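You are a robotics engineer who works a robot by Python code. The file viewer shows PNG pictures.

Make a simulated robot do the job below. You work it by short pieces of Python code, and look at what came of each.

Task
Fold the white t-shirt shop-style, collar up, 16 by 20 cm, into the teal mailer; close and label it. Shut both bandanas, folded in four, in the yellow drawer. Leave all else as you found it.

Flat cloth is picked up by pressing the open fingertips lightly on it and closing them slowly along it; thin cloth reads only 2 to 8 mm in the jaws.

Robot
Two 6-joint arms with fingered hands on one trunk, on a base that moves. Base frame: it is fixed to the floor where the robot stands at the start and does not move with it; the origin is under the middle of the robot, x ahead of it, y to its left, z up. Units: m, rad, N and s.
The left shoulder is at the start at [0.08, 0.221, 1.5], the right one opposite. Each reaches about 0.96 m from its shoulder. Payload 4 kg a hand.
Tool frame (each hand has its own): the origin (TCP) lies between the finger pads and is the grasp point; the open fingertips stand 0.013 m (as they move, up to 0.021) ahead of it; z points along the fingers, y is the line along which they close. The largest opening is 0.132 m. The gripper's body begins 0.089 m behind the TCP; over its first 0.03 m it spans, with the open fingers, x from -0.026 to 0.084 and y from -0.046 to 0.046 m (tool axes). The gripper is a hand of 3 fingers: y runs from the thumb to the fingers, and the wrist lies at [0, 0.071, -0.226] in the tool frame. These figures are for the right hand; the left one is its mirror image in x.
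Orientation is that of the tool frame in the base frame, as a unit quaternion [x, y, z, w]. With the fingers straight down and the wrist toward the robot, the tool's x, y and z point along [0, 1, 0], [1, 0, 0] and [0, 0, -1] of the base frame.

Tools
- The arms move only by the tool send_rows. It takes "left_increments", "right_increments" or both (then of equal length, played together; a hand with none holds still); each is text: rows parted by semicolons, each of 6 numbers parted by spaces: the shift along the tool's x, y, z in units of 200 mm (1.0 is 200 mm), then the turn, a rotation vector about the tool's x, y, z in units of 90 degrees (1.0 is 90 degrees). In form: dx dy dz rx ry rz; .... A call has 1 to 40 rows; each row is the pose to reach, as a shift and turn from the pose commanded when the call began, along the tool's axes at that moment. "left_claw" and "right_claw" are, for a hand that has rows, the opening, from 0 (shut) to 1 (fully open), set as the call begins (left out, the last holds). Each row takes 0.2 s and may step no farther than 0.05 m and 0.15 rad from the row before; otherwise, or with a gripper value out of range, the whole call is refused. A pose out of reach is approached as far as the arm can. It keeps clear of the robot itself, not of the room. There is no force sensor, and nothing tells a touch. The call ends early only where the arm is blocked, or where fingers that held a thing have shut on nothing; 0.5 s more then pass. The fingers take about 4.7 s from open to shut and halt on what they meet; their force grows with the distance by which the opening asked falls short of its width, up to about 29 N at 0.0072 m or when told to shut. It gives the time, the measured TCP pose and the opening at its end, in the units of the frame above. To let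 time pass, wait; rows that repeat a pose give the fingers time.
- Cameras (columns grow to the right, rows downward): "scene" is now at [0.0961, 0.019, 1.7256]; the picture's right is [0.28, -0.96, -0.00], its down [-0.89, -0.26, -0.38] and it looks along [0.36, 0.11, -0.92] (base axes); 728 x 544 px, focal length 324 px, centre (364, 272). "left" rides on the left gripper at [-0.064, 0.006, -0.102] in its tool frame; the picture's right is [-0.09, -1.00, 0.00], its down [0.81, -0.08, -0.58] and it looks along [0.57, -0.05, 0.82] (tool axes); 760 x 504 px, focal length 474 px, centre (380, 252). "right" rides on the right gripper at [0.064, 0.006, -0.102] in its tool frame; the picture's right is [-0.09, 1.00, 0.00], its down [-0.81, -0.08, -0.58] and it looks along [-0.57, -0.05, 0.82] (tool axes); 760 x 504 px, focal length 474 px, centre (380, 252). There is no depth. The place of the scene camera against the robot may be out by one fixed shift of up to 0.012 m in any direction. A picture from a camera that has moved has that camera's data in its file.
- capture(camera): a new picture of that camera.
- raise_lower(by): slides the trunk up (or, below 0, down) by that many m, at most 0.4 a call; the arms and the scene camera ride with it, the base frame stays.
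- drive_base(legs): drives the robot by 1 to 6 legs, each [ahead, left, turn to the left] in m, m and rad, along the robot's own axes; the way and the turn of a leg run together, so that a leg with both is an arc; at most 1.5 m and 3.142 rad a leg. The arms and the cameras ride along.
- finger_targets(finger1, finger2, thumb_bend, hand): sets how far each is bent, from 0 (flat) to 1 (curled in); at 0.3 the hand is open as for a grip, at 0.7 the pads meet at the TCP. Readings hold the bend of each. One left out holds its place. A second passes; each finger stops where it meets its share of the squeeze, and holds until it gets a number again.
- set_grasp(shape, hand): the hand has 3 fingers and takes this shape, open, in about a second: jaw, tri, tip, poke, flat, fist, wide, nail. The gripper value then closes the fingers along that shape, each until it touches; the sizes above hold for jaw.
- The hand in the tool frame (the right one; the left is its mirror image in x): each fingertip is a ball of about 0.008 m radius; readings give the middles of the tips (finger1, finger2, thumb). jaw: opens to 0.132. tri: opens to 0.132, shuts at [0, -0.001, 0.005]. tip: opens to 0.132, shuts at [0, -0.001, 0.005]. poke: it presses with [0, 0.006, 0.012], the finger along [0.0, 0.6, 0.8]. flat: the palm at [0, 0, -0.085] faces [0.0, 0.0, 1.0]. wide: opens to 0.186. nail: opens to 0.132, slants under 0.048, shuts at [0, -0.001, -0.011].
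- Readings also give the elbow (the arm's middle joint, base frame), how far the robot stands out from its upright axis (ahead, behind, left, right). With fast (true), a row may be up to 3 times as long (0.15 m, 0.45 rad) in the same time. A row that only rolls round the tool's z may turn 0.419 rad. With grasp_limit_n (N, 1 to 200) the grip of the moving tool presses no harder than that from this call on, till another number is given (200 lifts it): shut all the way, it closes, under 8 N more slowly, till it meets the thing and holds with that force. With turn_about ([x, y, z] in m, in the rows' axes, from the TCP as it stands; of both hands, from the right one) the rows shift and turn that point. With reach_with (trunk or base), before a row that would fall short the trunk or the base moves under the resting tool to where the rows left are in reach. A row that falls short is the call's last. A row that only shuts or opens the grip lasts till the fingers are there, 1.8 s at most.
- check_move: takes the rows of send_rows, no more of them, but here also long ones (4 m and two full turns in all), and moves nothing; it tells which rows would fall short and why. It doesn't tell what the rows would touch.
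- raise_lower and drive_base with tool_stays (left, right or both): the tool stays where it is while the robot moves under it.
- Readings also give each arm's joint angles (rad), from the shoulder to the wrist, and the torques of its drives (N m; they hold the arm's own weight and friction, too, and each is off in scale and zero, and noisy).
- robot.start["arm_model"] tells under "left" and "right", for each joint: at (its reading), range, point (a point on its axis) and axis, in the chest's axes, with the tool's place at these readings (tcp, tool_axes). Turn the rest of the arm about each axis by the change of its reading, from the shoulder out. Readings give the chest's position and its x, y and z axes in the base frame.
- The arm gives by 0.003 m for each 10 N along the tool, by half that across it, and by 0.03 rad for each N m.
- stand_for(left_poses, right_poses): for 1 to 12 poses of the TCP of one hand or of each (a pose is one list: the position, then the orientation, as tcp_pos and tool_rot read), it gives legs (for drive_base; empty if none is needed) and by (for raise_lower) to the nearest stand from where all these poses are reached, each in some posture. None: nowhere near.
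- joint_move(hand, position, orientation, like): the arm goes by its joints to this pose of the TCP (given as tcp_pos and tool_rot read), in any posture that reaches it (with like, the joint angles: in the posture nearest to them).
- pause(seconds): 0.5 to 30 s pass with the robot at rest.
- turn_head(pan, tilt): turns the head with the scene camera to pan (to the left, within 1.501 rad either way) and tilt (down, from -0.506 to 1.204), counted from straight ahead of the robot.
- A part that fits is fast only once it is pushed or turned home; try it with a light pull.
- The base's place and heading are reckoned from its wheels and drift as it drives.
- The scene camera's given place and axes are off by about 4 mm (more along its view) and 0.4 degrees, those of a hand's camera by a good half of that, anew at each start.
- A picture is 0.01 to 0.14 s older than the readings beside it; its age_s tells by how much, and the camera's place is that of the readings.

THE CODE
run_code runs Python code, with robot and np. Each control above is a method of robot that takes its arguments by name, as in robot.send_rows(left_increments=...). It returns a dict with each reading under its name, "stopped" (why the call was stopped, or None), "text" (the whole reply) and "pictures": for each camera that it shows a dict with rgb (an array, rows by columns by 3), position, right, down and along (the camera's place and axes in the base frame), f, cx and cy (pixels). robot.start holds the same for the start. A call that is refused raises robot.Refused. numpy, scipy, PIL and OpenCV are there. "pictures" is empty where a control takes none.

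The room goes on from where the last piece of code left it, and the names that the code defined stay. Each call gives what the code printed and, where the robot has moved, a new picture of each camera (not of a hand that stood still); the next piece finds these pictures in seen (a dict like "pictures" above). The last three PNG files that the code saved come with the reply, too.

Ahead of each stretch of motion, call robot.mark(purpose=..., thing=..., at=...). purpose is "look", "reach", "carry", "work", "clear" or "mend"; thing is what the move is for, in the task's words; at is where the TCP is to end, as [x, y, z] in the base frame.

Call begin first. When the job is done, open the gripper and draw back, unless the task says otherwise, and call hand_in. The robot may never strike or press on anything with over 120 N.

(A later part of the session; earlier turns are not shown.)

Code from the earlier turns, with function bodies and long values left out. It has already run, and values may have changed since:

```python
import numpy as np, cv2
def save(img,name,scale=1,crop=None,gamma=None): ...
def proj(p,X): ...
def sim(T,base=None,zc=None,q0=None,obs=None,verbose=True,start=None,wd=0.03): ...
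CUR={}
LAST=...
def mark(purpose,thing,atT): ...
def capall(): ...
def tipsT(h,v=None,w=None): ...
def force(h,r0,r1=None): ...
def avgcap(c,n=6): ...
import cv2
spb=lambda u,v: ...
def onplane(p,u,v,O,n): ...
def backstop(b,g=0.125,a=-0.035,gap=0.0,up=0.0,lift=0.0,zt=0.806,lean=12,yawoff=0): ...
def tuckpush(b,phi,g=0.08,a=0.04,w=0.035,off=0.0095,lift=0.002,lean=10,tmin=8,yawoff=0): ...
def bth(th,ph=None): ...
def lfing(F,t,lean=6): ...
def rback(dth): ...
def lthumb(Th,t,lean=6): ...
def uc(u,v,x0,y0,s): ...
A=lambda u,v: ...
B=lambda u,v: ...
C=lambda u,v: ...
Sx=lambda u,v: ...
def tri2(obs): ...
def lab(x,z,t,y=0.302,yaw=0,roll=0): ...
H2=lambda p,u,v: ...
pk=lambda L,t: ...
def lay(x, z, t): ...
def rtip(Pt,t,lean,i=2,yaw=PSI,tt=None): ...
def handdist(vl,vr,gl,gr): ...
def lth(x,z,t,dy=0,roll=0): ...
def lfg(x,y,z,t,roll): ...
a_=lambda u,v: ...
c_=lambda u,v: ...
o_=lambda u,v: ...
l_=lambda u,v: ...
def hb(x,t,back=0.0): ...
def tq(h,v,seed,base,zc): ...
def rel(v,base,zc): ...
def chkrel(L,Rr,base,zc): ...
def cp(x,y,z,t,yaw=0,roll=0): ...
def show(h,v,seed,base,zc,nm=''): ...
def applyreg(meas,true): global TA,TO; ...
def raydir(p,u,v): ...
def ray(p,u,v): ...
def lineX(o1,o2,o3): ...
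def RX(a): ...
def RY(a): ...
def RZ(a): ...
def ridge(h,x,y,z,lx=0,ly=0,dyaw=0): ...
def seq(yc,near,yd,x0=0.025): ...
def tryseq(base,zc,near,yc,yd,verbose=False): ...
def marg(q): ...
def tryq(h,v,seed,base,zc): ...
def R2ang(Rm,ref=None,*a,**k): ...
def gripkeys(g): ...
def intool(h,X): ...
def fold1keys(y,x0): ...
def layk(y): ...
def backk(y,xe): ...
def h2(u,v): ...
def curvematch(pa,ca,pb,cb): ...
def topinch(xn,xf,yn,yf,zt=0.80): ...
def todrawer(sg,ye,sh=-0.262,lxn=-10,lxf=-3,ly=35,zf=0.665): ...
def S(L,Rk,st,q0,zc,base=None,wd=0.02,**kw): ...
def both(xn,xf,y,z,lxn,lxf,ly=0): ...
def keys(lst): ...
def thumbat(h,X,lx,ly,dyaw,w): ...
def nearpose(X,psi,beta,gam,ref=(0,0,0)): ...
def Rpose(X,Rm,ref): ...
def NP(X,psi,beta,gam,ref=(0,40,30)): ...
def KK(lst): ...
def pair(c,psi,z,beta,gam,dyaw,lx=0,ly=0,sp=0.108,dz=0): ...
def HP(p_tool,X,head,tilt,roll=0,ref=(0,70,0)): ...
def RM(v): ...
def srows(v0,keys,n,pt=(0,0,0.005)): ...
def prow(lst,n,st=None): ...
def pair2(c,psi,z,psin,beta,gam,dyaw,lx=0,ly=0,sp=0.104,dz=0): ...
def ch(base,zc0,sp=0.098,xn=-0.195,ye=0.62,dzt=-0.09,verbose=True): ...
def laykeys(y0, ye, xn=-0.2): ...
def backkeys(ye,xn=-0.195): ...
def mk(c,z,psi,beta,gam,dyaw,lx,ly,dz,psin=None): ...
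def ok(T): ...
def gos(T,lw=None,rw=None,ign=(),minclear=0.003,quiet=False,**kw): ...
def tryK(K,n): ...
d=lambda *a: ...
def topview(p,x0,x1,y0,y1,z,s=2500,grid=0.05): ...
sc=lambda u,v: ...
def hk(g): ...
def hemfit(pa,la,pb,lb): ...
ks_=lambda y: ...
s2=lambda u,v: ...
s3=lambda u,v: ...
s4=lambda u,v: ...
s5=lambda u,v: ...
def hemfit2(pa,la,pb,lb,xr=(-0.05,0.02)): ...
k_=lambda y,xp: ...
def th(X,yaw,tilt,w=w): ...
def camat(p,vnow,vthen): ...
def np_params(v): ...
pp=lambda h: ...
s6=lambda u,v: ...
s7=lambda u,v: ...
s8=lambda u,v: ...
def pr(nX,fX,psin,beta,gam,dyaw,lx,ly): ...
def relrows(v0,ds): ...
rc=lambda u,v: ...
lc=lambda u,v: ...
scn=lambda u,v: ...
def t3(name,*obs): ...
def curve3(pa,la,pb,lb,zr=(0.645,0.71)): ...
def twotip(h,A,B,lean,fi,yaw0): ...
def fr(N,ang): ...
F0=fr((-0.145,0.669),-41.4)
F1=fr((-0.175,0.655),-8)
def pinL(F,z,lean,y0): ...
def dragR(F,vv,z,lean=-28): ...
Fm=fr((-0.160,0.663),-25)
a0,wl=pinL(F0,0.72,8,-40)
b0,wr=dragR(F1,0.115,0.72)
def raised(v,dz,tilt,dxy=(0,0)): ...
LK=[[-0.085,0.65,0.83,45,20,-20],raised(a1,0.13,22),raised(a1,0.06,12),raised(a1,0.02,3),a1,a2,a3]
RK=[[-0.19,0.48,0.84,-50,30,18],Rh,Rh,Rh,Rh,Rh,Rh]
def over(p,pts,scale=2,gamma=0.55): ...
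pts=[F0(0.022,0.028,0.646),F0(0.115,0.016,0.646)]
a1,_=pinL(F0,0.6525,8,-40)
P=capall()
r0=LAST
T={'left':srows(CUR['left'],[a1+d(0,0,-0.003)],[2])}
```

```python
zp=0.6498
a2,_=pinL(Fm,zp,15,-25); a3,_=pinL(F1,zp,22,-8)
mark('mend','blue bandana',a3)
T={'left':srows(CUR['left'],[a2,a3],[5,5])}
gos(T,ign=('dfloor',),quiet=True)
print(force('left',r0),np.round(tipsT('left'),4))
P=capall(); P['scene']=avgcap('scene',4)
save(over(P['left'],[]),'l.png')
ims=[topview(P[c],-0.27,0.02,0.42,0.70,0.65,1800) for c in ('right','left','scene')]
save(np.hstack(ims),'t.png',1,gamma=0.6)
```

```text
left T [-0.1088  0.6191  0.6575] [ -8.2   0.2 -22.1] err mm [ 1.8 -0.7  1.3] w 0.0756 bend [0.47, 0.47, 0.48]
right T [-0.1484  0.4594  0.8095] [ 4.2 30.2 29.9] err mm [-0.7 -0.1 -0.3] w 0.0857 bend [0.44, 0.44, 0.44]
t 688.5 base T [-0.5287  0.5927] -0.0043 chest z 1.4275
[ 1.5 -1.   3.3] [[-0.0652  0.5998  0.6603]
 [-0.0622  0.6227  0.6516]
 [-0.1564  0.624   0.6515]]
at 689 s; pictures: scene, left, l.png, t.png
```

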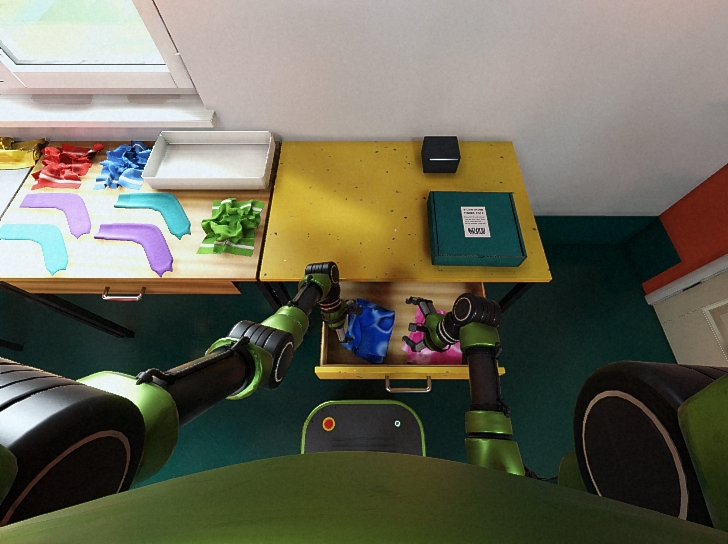

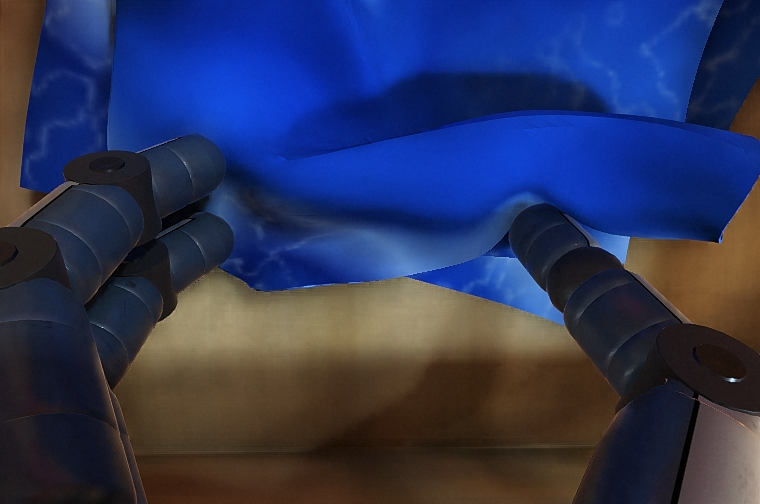

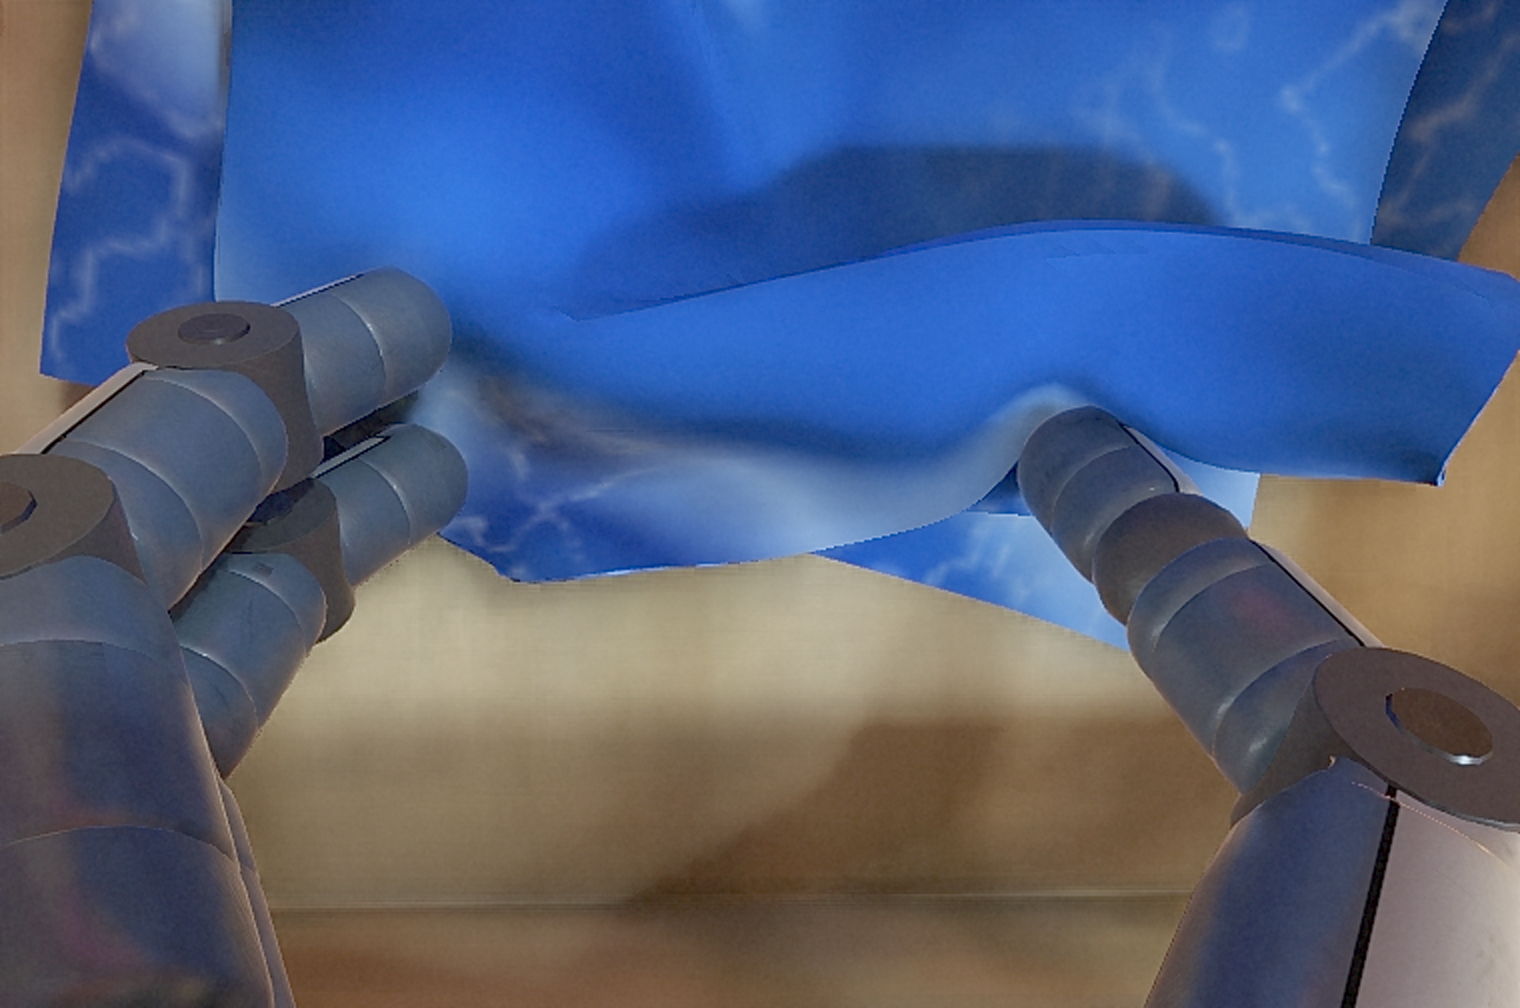

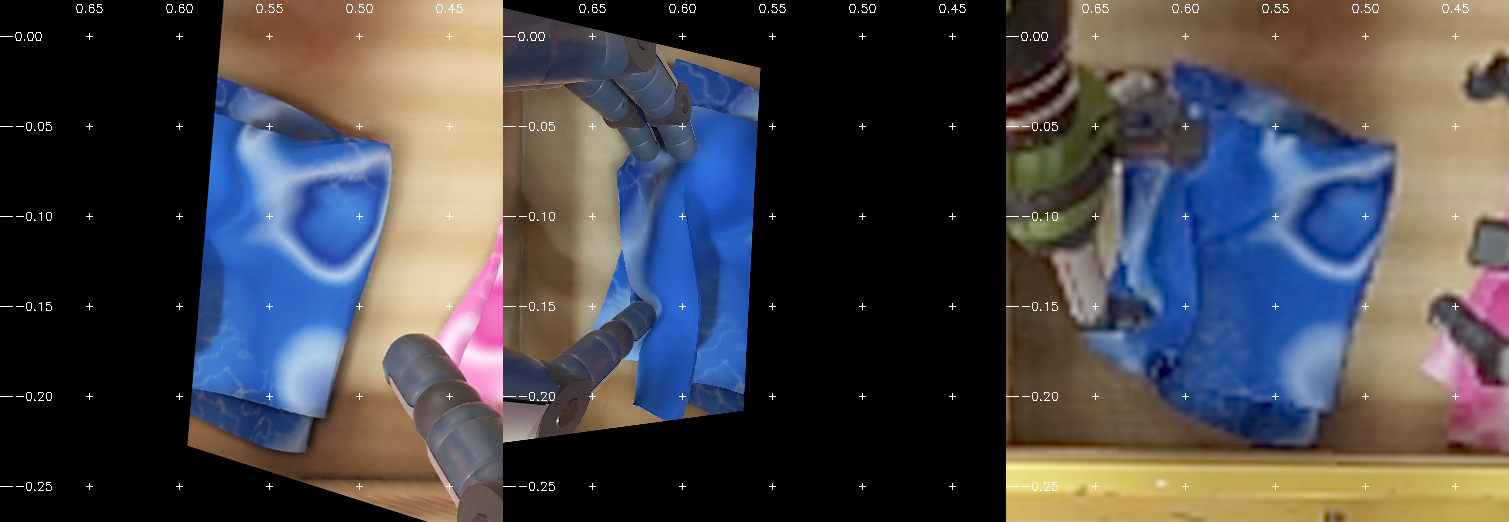

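```python
zr=0.6502
bA=lambda s,z:twotip('right',np.r_[np.array([-0.196,0.549])+s*np.array([-0.1,-0.995]),z],np.r_[np.array([-0.092,0.516])+s*np.array([-0.1,-0.995]),z],-30,1,-17)
b1,wr2=bA(0,zr); b2,_=bA(0.05,zr); print(b1,wr2,wr)
L_a,w_a=twotip('left',[-0.150,0.629,zp],[-0.058,0.617,0.660],22,1,-10)
L_b,w_b=twotip('left',[-0.140,0.636,zp],[-0.053,0.606,0.659],22,1,-18)
L_c,w_c=twotip('left',[-0.140,0.636,zp],[-0.052,0.605,zp],22,1,-18)
print(w_a,w_b,w_c)
Lc=CUR['left']
T={'left':srows(Lc,[Lc,Lc,Lc,L_a,L_b,L_c,L_c],[3,2,2,2,2,2,4]),'right':srows(CUR['right'],[raised(b1,0.06,12),raised(b1,0.02,3),b1,b1,b1,b1,b2],[3,2,2,2,2,2,4])}
q,res,m=sim(T,wd=0.085); print(ok(T))
```

```text
[-0.1433  0.5354  0.6571 -9.0727  9.2045 28.6849] 0.09144353369380719 0.08560604270701945
0.07555830594819524 0.07469863684917852 0.07552026804976267
rows 17
  left {'err': 0.001, 'marg': 0.248, 'dq': 0.273, 'j4': 0.282, 'at': (12, 4)} q [-0.32  0.56  0.    0.28  0.21 -1.54 -0.36]
  right {'err': 0.0, 'marg': 0.303, 'dq': 0.156, 'j4': 1.029, 'at': (0, 6)} q [ 0.02  0.03  0.    1.06  0.52 -1.7  -0.11]
  clear {'arms': (0.028, 8, 'cam', 'cam'), 'table': (0.04, 16, 'left', 'palm'), 'dfront': (0.03, 2, 'right', 'th'), 'handle': (0.056, 16, 'right', 'th'), 'dleft': (0.02, 0, 'left', 'palm'), 'dfloor': (-0.001, 7, 'left', 'th')}
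left hand would fall short: row 17 (row 17: the arm is stretched; short by 0.003 m and 0.0 rad; the last pose is in reach with the trunk moved by -0.05 m; with reach_with the robot looks for a place from which the rows are in reach)
left fingertips at the last pose, as now bent (base frame): [[0.187, 0.435, 0.658], [0.195, 0.456, 0.649], [0.102, 0.475, 0.649]]
right fingertips at the last pose, as
False
at 689 s; pictures: scene
```

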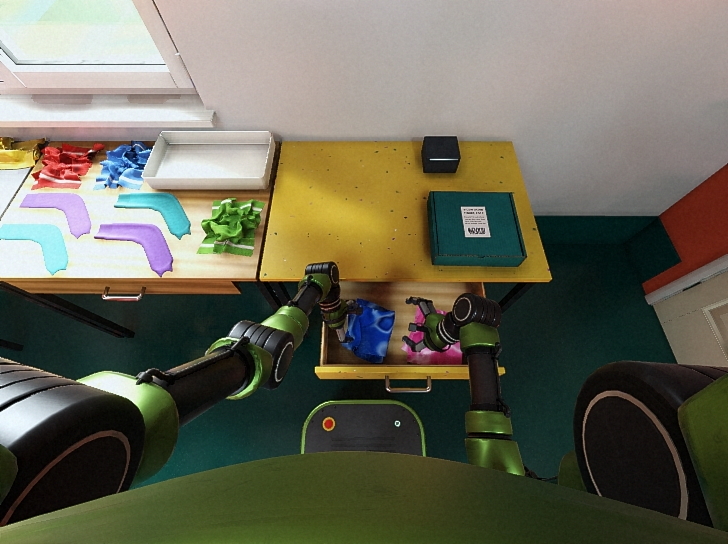

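```python
L_a,w_a=twotip('left',[-0.150,0.629,zp],[-0.058,0.617,0.660],19,1,-10)
L_b,w_b=twotip('left',[-0.143,0.636,zp],[-0.056,0.607,0.659],15,1,-18)
L_c,w_c=twotip('left',[-0.143,0.636,zp],[-0.055,0.606,zp],15,1,-18)
T={'left':srows(Lc,[Lc,Lc,Lc,L_a,L_b,L_c,L_c],[3,2,2,2,2,2,4]),'right':srows(CUR['right'],[raised(b1,0.06,12),raised(b1,0.02,3),b1,b1,b1,b1,b2],[3,2,2,2,2,2,4])}
q,res,m=sim(T,wd=0.085); good=ok(T); print(good)
if good:
    mark('mend','blue bandana',b1)
    gos({'right':srows(CUR['right'],[raised(b1,0.06,12),raised(b1,0.02,3),b1+d(0,0,0.006)],[4,2,2])},rw=wr2,quiet=True,ign=('dfloor',))
    r1=LAST
    Pa=capall()
    gos({'right':srows(CUR['right'],[b1],[2])},quiet=True,ign=('dfloor',))
    print(force('right',r1),np.round(tipsT('right'),4))
    P=capall()
    save(over(P['right'],[]),'r.png')
```

```text
rows 17
  left {'err': 0.0, 'marg': 0.336, 'dq': 0.181, 'j4': 0.483, 'at': (10, 6)} q [-0.38  0.46  0.    0.48  0.16 -1.63 -0.21]
  right {'err': 0.0, 'marg': 0.303, 'dq': 0.156, 'j4': 1.029, 'at': (0, 6)} q [ 0.02  0.03  0.    1.06  0.52 -1.7  -0.11]
  clear {'arms': (0.016, 11, 'cam', 'cam'), 'table': (0.047, 12, 'left', 'palm'), 'dfront': (0.03, 2, 'right', 'th'), 'handle': (0.056, 16, 'right', 'th'), 'dleft': (0.02, 0, 'left', 'palm'), 'dfloor': (-0.001, 7, 'left', 'th')}
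True
left T [-0.1091  0.6192  0.6571] [ -8.2   0.2 -22.1] err mm [ 1.5 -0.6  0.9] w 0.0749 bend [0.47, 0.47, 0.48]
right T [-0.1449  0.5349  0.663 ] [-9.2  9.2 28.5] err mm [-1.6 -0.5 -0.1] w 0.0914 bend [0.43, 0.43, 0.42]
t 690.8 base T [-0.5287  0.5927] -0.0043 chest z 1.4275
left T [-0.1092  0.6193  0.6575] [ -8.1   0.  -22.1] err mm [ 1.4 -0.5  1.3] w 0.0758 bend [0.47, 0.47, 0.47]
right T [-0.1441  0.5349  0.6578] [-9.2  9.1 28.5] err mm [-0.8 -0.5  0.7] w 0.0912 bend [0.43, 0.43, 0.42]
t 691.7 base T [-0.5287  0.5927] -0.0043 chest z 1.4277
[-0.2  1.4  4.1] [[-0.0901  0.5361  0.662 ]
 [-0.094   0.5159  0.6507]
 [-0.1979  0.5493  0.6511]]
at 692 s; pictures: scene, right, r.png
```

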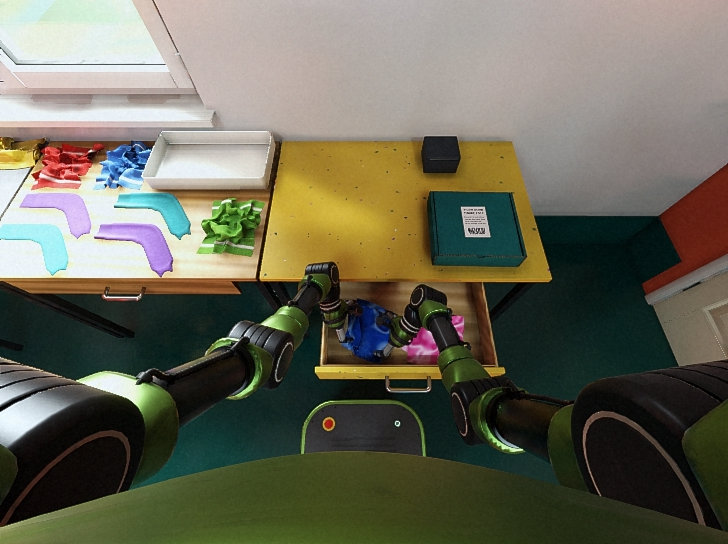

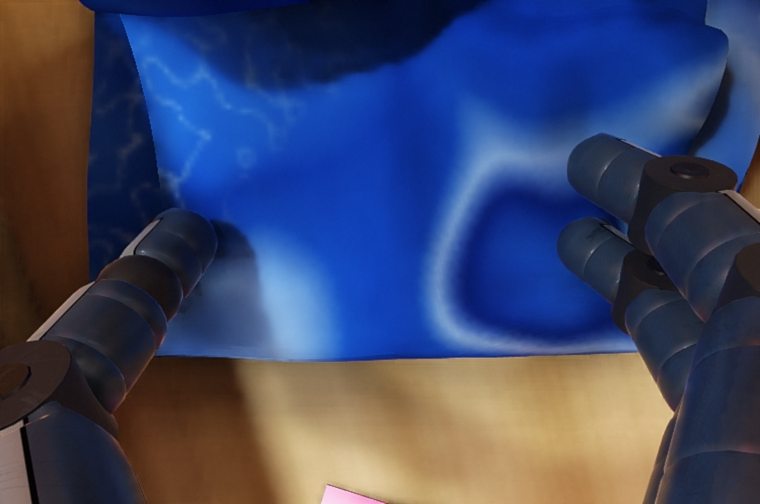

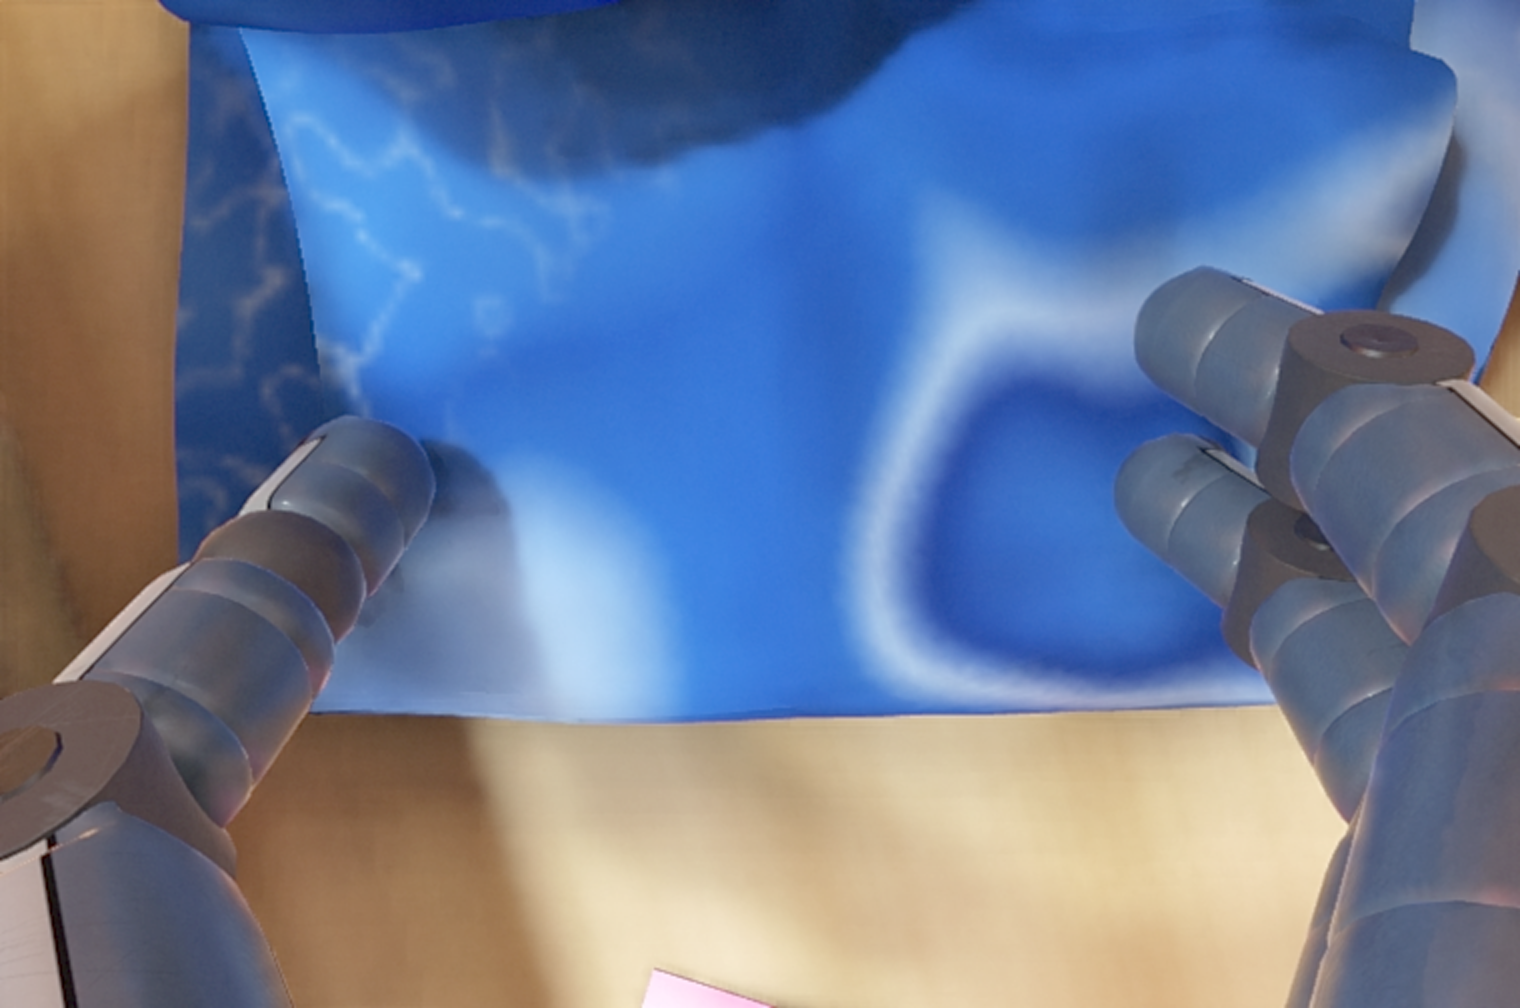

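```python
mark('mend','blue bandana',L_c)
gos({'left':srows(CUR['left'],[L_a,L_b,L_c],[3,3,2])},quiet=True,ign=('dfloor',))
print(force('left',r0),np.round(tipsT('left'),4))
P=capall(); P['scene']=avgcap('scene',4)
save(over(P['left'],[]),'l.png')
ims=[topview(P[c],-0.27,0.02,0.42,0.70,0.648,1800) for c in ('right','left','scene')]
save(np.hstack(ims),'t.png',1,gamma=0.6)
```

```text
left T [-0.1007  0.6155  0.6573] [-25.6  -4.3 -14.4] err mm [ 0.1 -1.2  1.6] w 0.0763 bend [0.47, 0.47, 0.47]
right T [-0.144   0.535   0.6577] [-9.3  9.1 28.6] err mm [-0.7 -0.4  0.6] w 0.0917 bend [0.43, 0.43, 0.42]
t 694.2 base T [-0.5287  0.5927] -0.0043 chest z 1.4275
[-2.4 -0.5  3.5] [[-0.0653  0.5835  0.6578]
 [-0.0551  0.6052  0.652 ]
 [-0.144   0.6348  0.6519]]
at 694 s; pictures: scene, left, l.png, t.png
```

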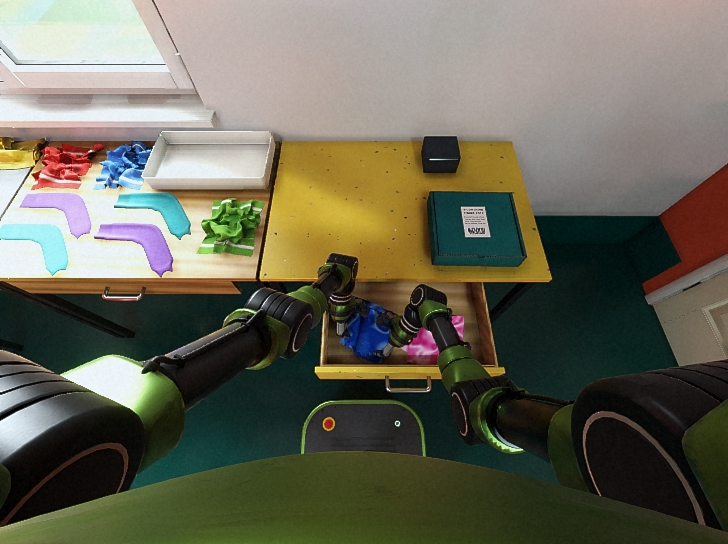

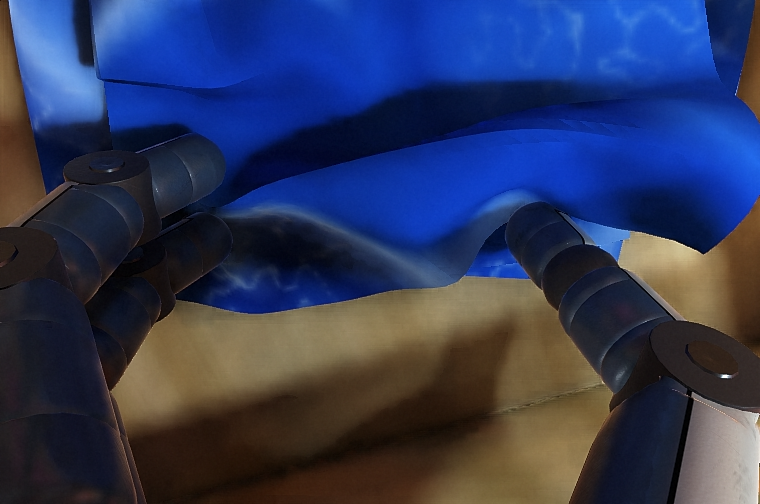

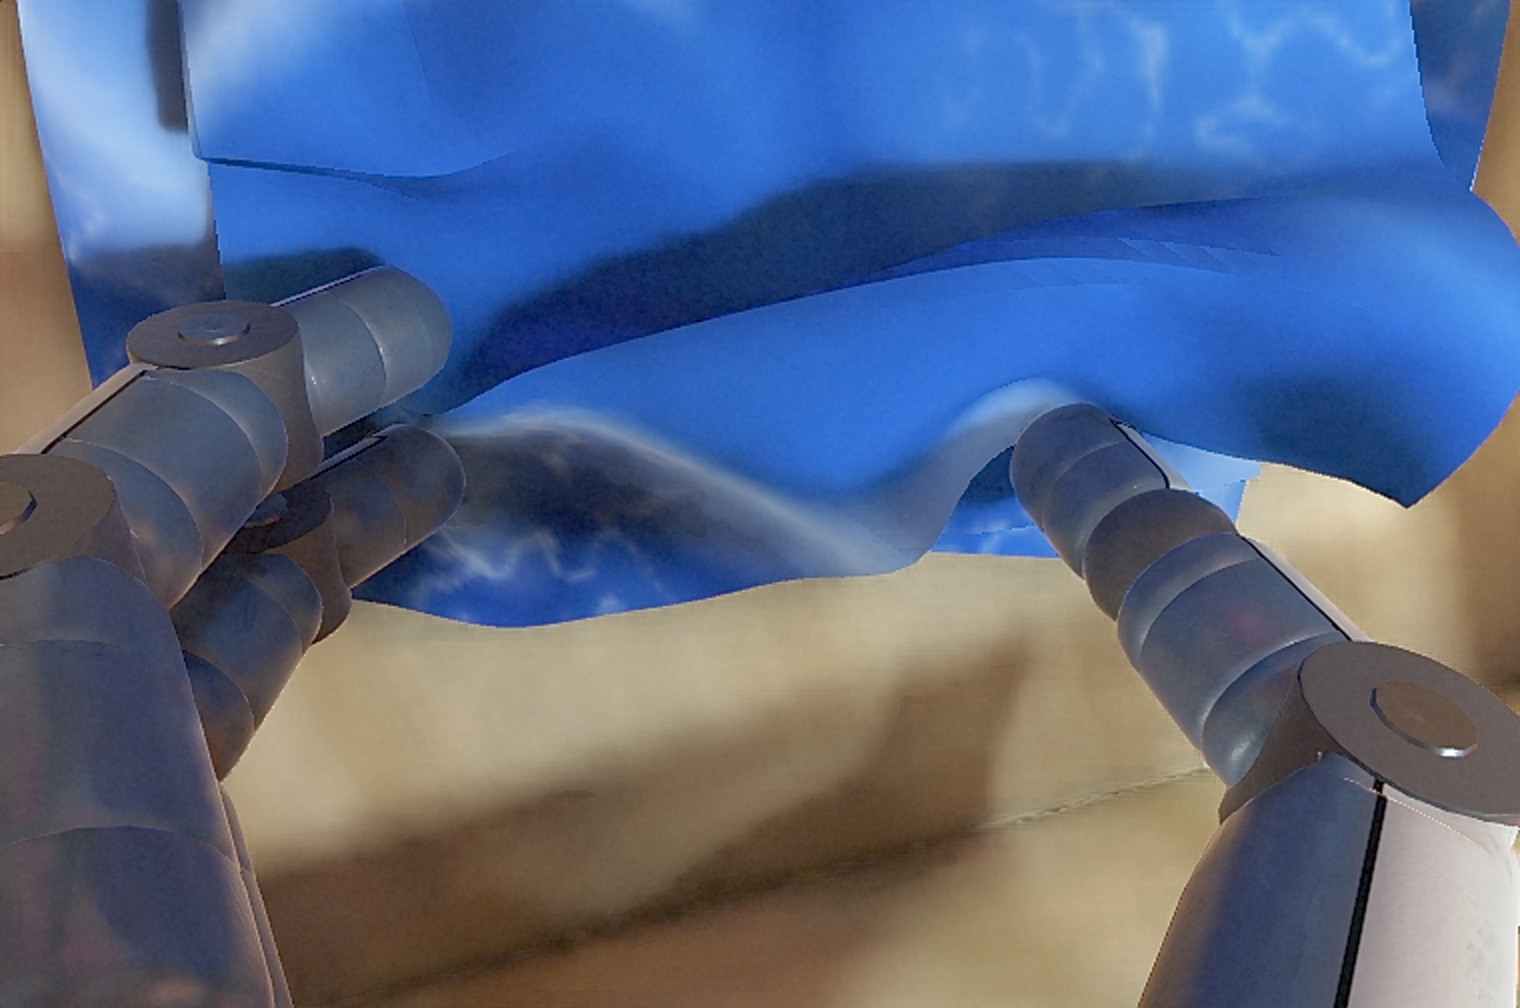

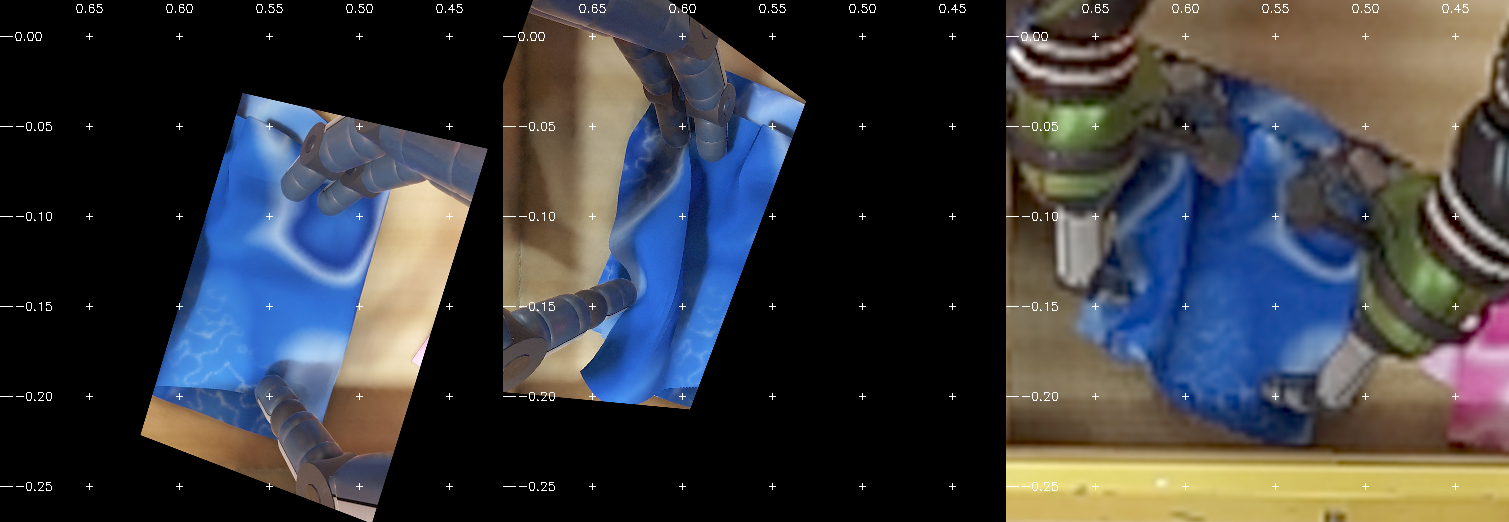

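```python
bm,_=bA(0.025,zr+0.0003)
mark('mend','blue bandana',b2)
gos({'right':srows(CUR['right'],[bm],[5])},quiet=True,ign=('dfloor',))
print(force('right',r1),force('left',r0),np.round(tipsT('right'),4))
P=capall(); P['scene']=avgcap('scene',4)
save(np.vstack([over(P['right'],[],1),over(P['left'],[],1)]),'l.png')
ims=[topview(P[c],-0.27,0.02,0.42,0.70,0.648,1800) for c in ('right','left','scene')]
save(np.hstack(ims),'t.png',1,gamma=0.6)
```

```text
left T [-0.1004  0.6153  0.6571] [-25.6  -4.2 -14.5] err mm [ 0.4 -1.4  1.4] w 0.0758 bend [0.47, 0.47, 0.47]
right T [-0.1467  0.5103  0.6579] [-9.3  9.1 28.6] err mm [-0.9 -0.2  0.5] w 0.091 bend [0.43, 0.43, 0.43]
t 696.0 base T [-0.5287  0.5927] -0.0043 chest z 1.4276
[1.  3.3 4.1] [-2.5 -1.   3.3] [[-0.0927  0.5115  0.662 ]
 [-0.0966  0.4912  0.6507]
 [-0.2004  0.5247  0.6513]]
at 696 s; pictures: scene, right, l.png, t.png
```

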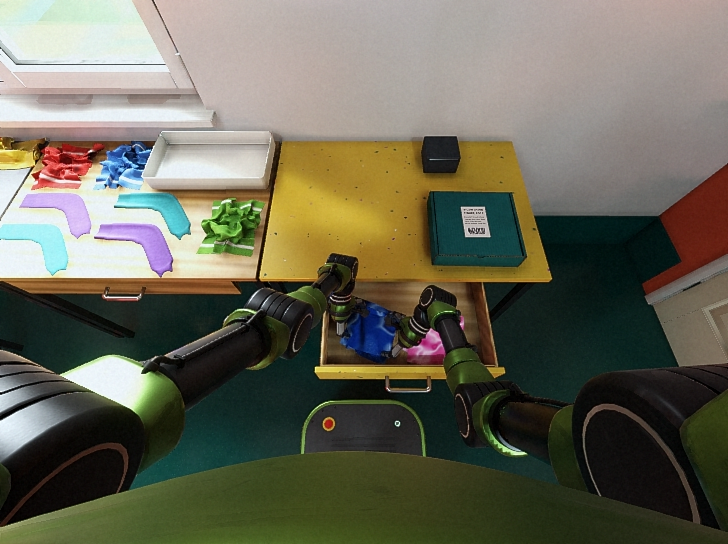

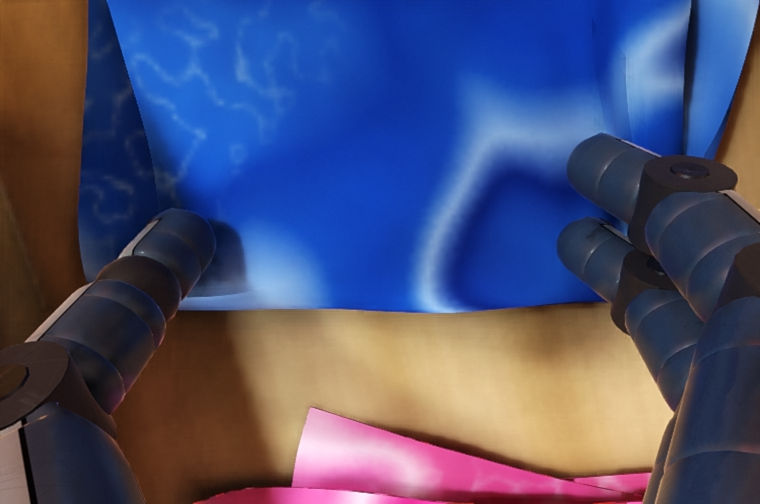

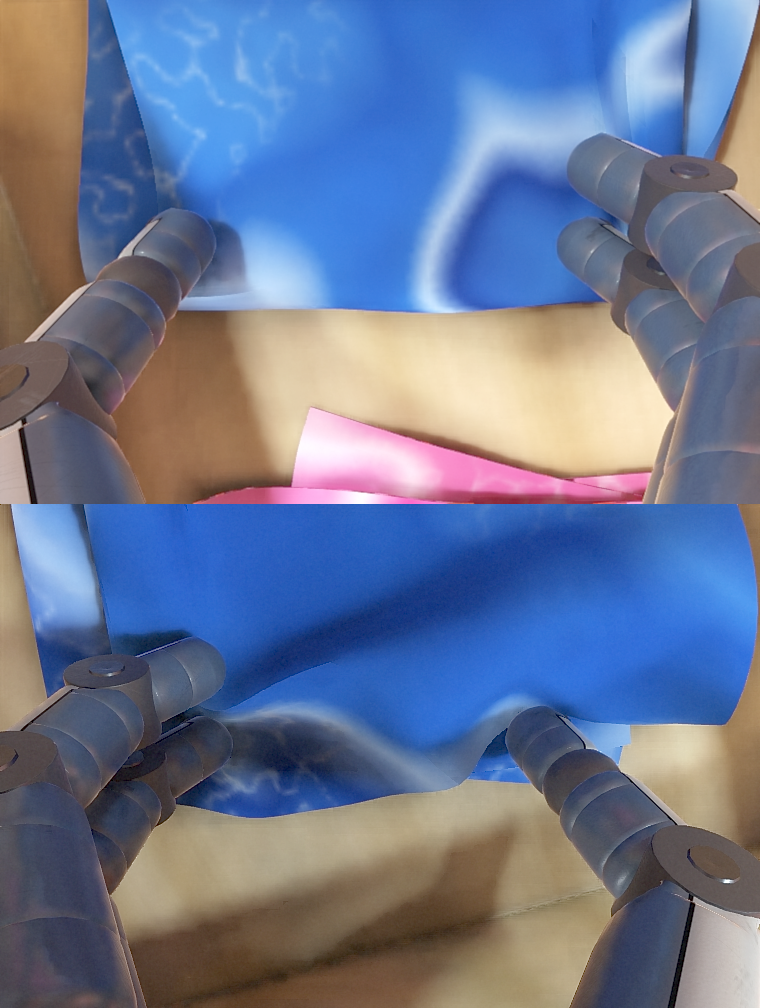

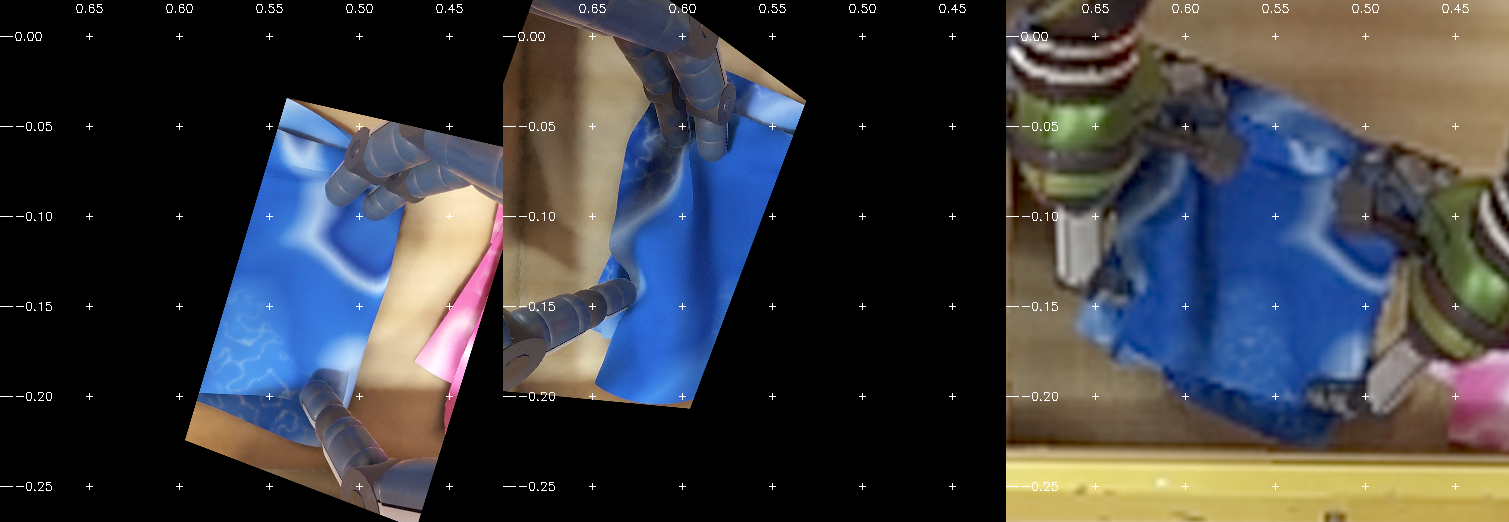

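```python
bn,wn=twotip('right',[-0.2035,0.505,zr+0.0003],[-0.0955,0.488,zr+0.0003],-30,1,-10); print(wn)
gos({'right':srows(CUR['right'],[bn],[4])},quiet=True,ign=('dfloor',))
print(force('right',r1),force('left',r0),np.round(tipsT('right'),4))
P=capall(); P['scene']=avgcap('scene',4)
save(np.vstack([over(P['right'],[],1),over(P['left'],[],1)]),'l.png')
ims=[topview(P[c],-0.27,0.02,0.42,0.70,0.648,1800) for c in ('right','left','scene')]
save(np.hstack(ims),'t.png',1,gamma=0.6)
```

```text
0.09166462165764769
left T [-0.0994  0.6155  0.6572] [-25.7  -4.3 -14.6] err mm [ 1.4 -1.2  1.5] w 0.0763 bend [0.47, 0.47, 0.47]
right T [-0.1507  0.499   0.6576] [-1.5  5.  29.5] err mm [-1.4 -0.5  0.2] w 0.0914 bend [0.43, 0.42, 0.43]
t 697.4 base T [-0.5287  0.5927] -0.0043 chest z 1.4275
[0.1 2.3 1.9] [-2.3  0.6  6.1] [[-0.0975  0.5083  0.6619]
 [-0.0979  0.4876  0.6509]
 [-0.206   0.5051  0.6509]]
at 698 s; pictures: scene, right, l.png, t.png
```

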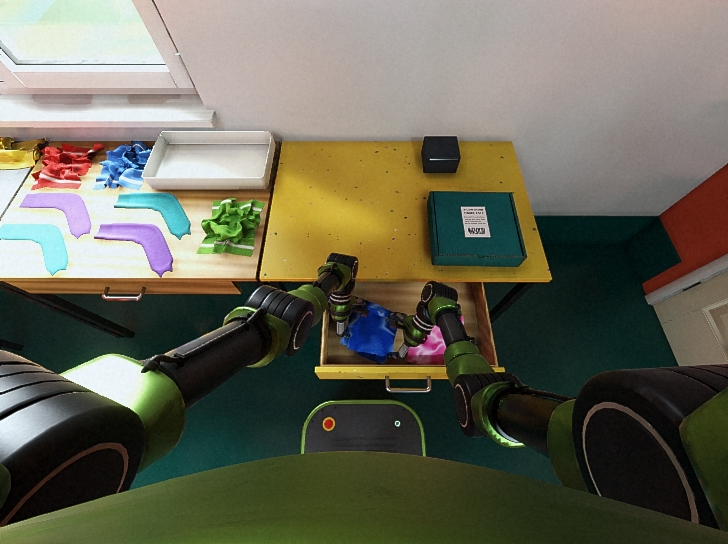

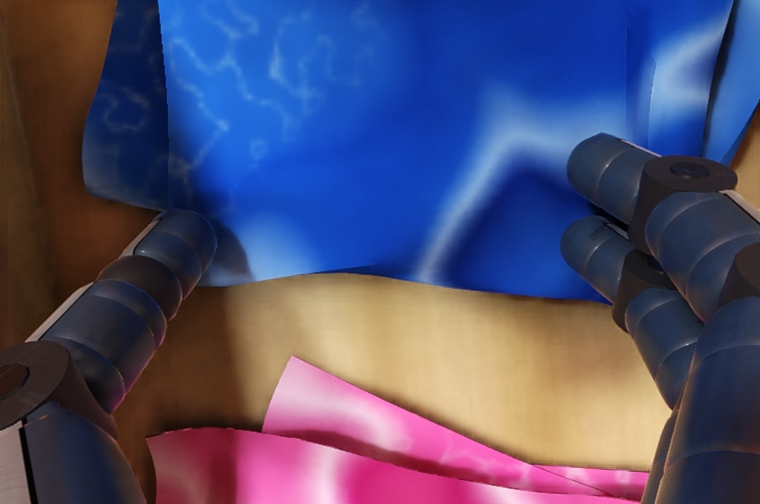

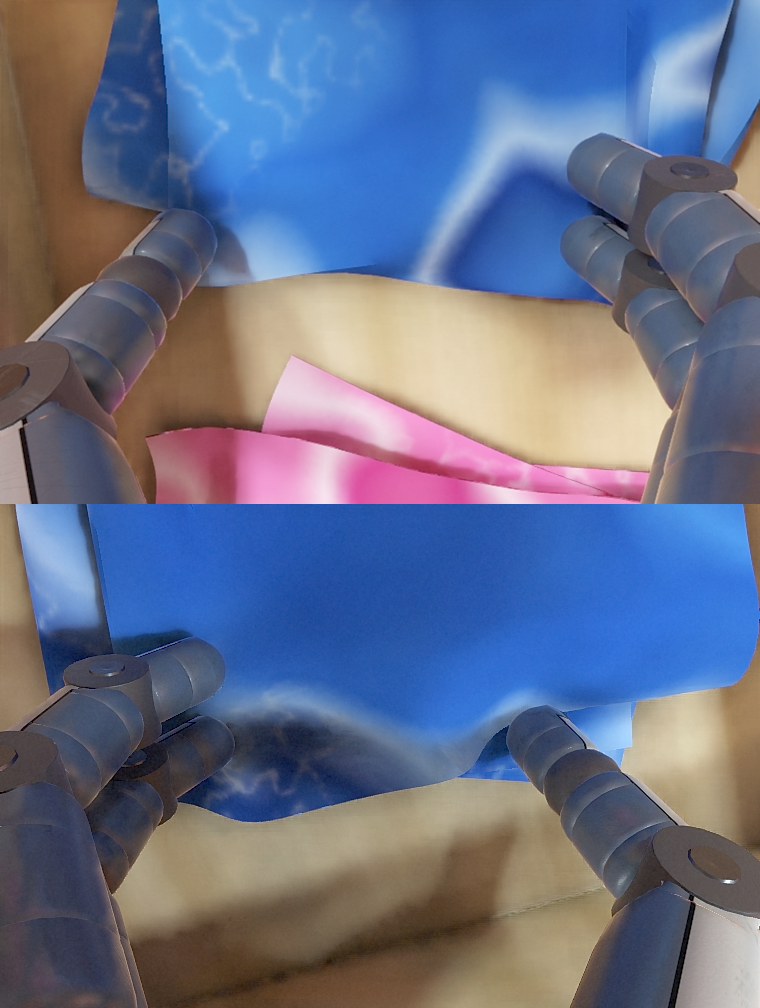

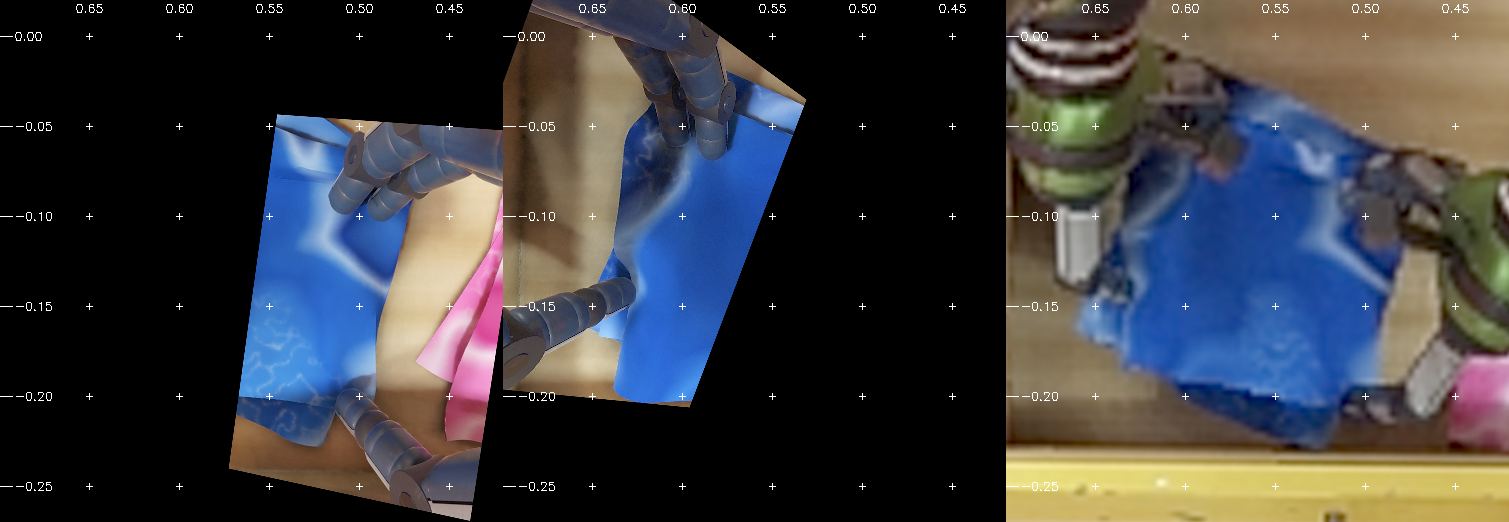

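```python
Lk=[L_c+d(0,0,0.008),raised(L_c,0.025,3),raised(L_c,0.07,12,(-0.005,0.01)),raised(L_c,0.16,30,(-0.03,0.06))]
Rk=[bn+d(0,0,0.008),raised(bn,0.025,3),raised(bn,0.07,12,(0,-0.02)),raised(bn,0.16,30,(-0.01,-0.10))]
T={'left':srows(CUR['left'],Lk,[2,1,2,4]),'right':srows(CUR['right'],Rk,[2,1,2,4])}
mark('clear','blue bandana',Rk[-1])
gos(T,ign=('dfloor',))
P={c:avgcap(c,4) for c in ('scene','left','right')}
ims=[topview(P[c],-0.27,0.02,0.22,0.70,0.648,1500) for c in ('right','left')]
save(np.hstack(ims),'t.png',1,gamma=0.6)
save(topview(P['scene'],-0.27,0.02,0.22,0.70,0.648,2200),'s.png',1,gamma=0.6)
```

```text
rows 9
  left {'err': 0.0, 'marg': 0.138, 'dq': 0.255, 'j4': 0.54, 'at': (5, 6)} q [-0.19 -0.24  0.    1.88  0.22 -1.83 -0.25]
  right {'err': 0.0, 'marg': 0.205, 'dq': 0.169, 'j4': 1.02, 'at': (8, 6)} q [ 0.36 -0.39  0.    1.93  0.46 -1.8  -0.31]
  clear {'arms': (0.052, 0, 'cam', 'cam'), 'table': (0.048, 0, 'left', 'palm'), 'dfront': (0.024, 3, 'right', 'th'), 'handle': (0.055, 1, 'right', 'th'), 'dleft': (0.03, 6, 'left', 'th'), 'dfloor': (0.003, 0, 'left', 'th')}
left T [-0.1307  0.6762  0.8146] [-28.3  22.8 -28.1] err mm [ 0.1 -0.5 -1.1] w 0.0763 bend [0.47, 0.47, 0.47]
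right T [-0.1602  0.3993  0.817 ] [-1.5 34.8 29. ] err mm [-1.  -0.1 -0.4] w 0.0926 bend [0.43, 0.42, 0.42]
t 700.7 base T [-0.5287  0.5927] -0.0043 chest z 1.4275
at 701 s; pictures: scene, right, left, t.png, s.png
```

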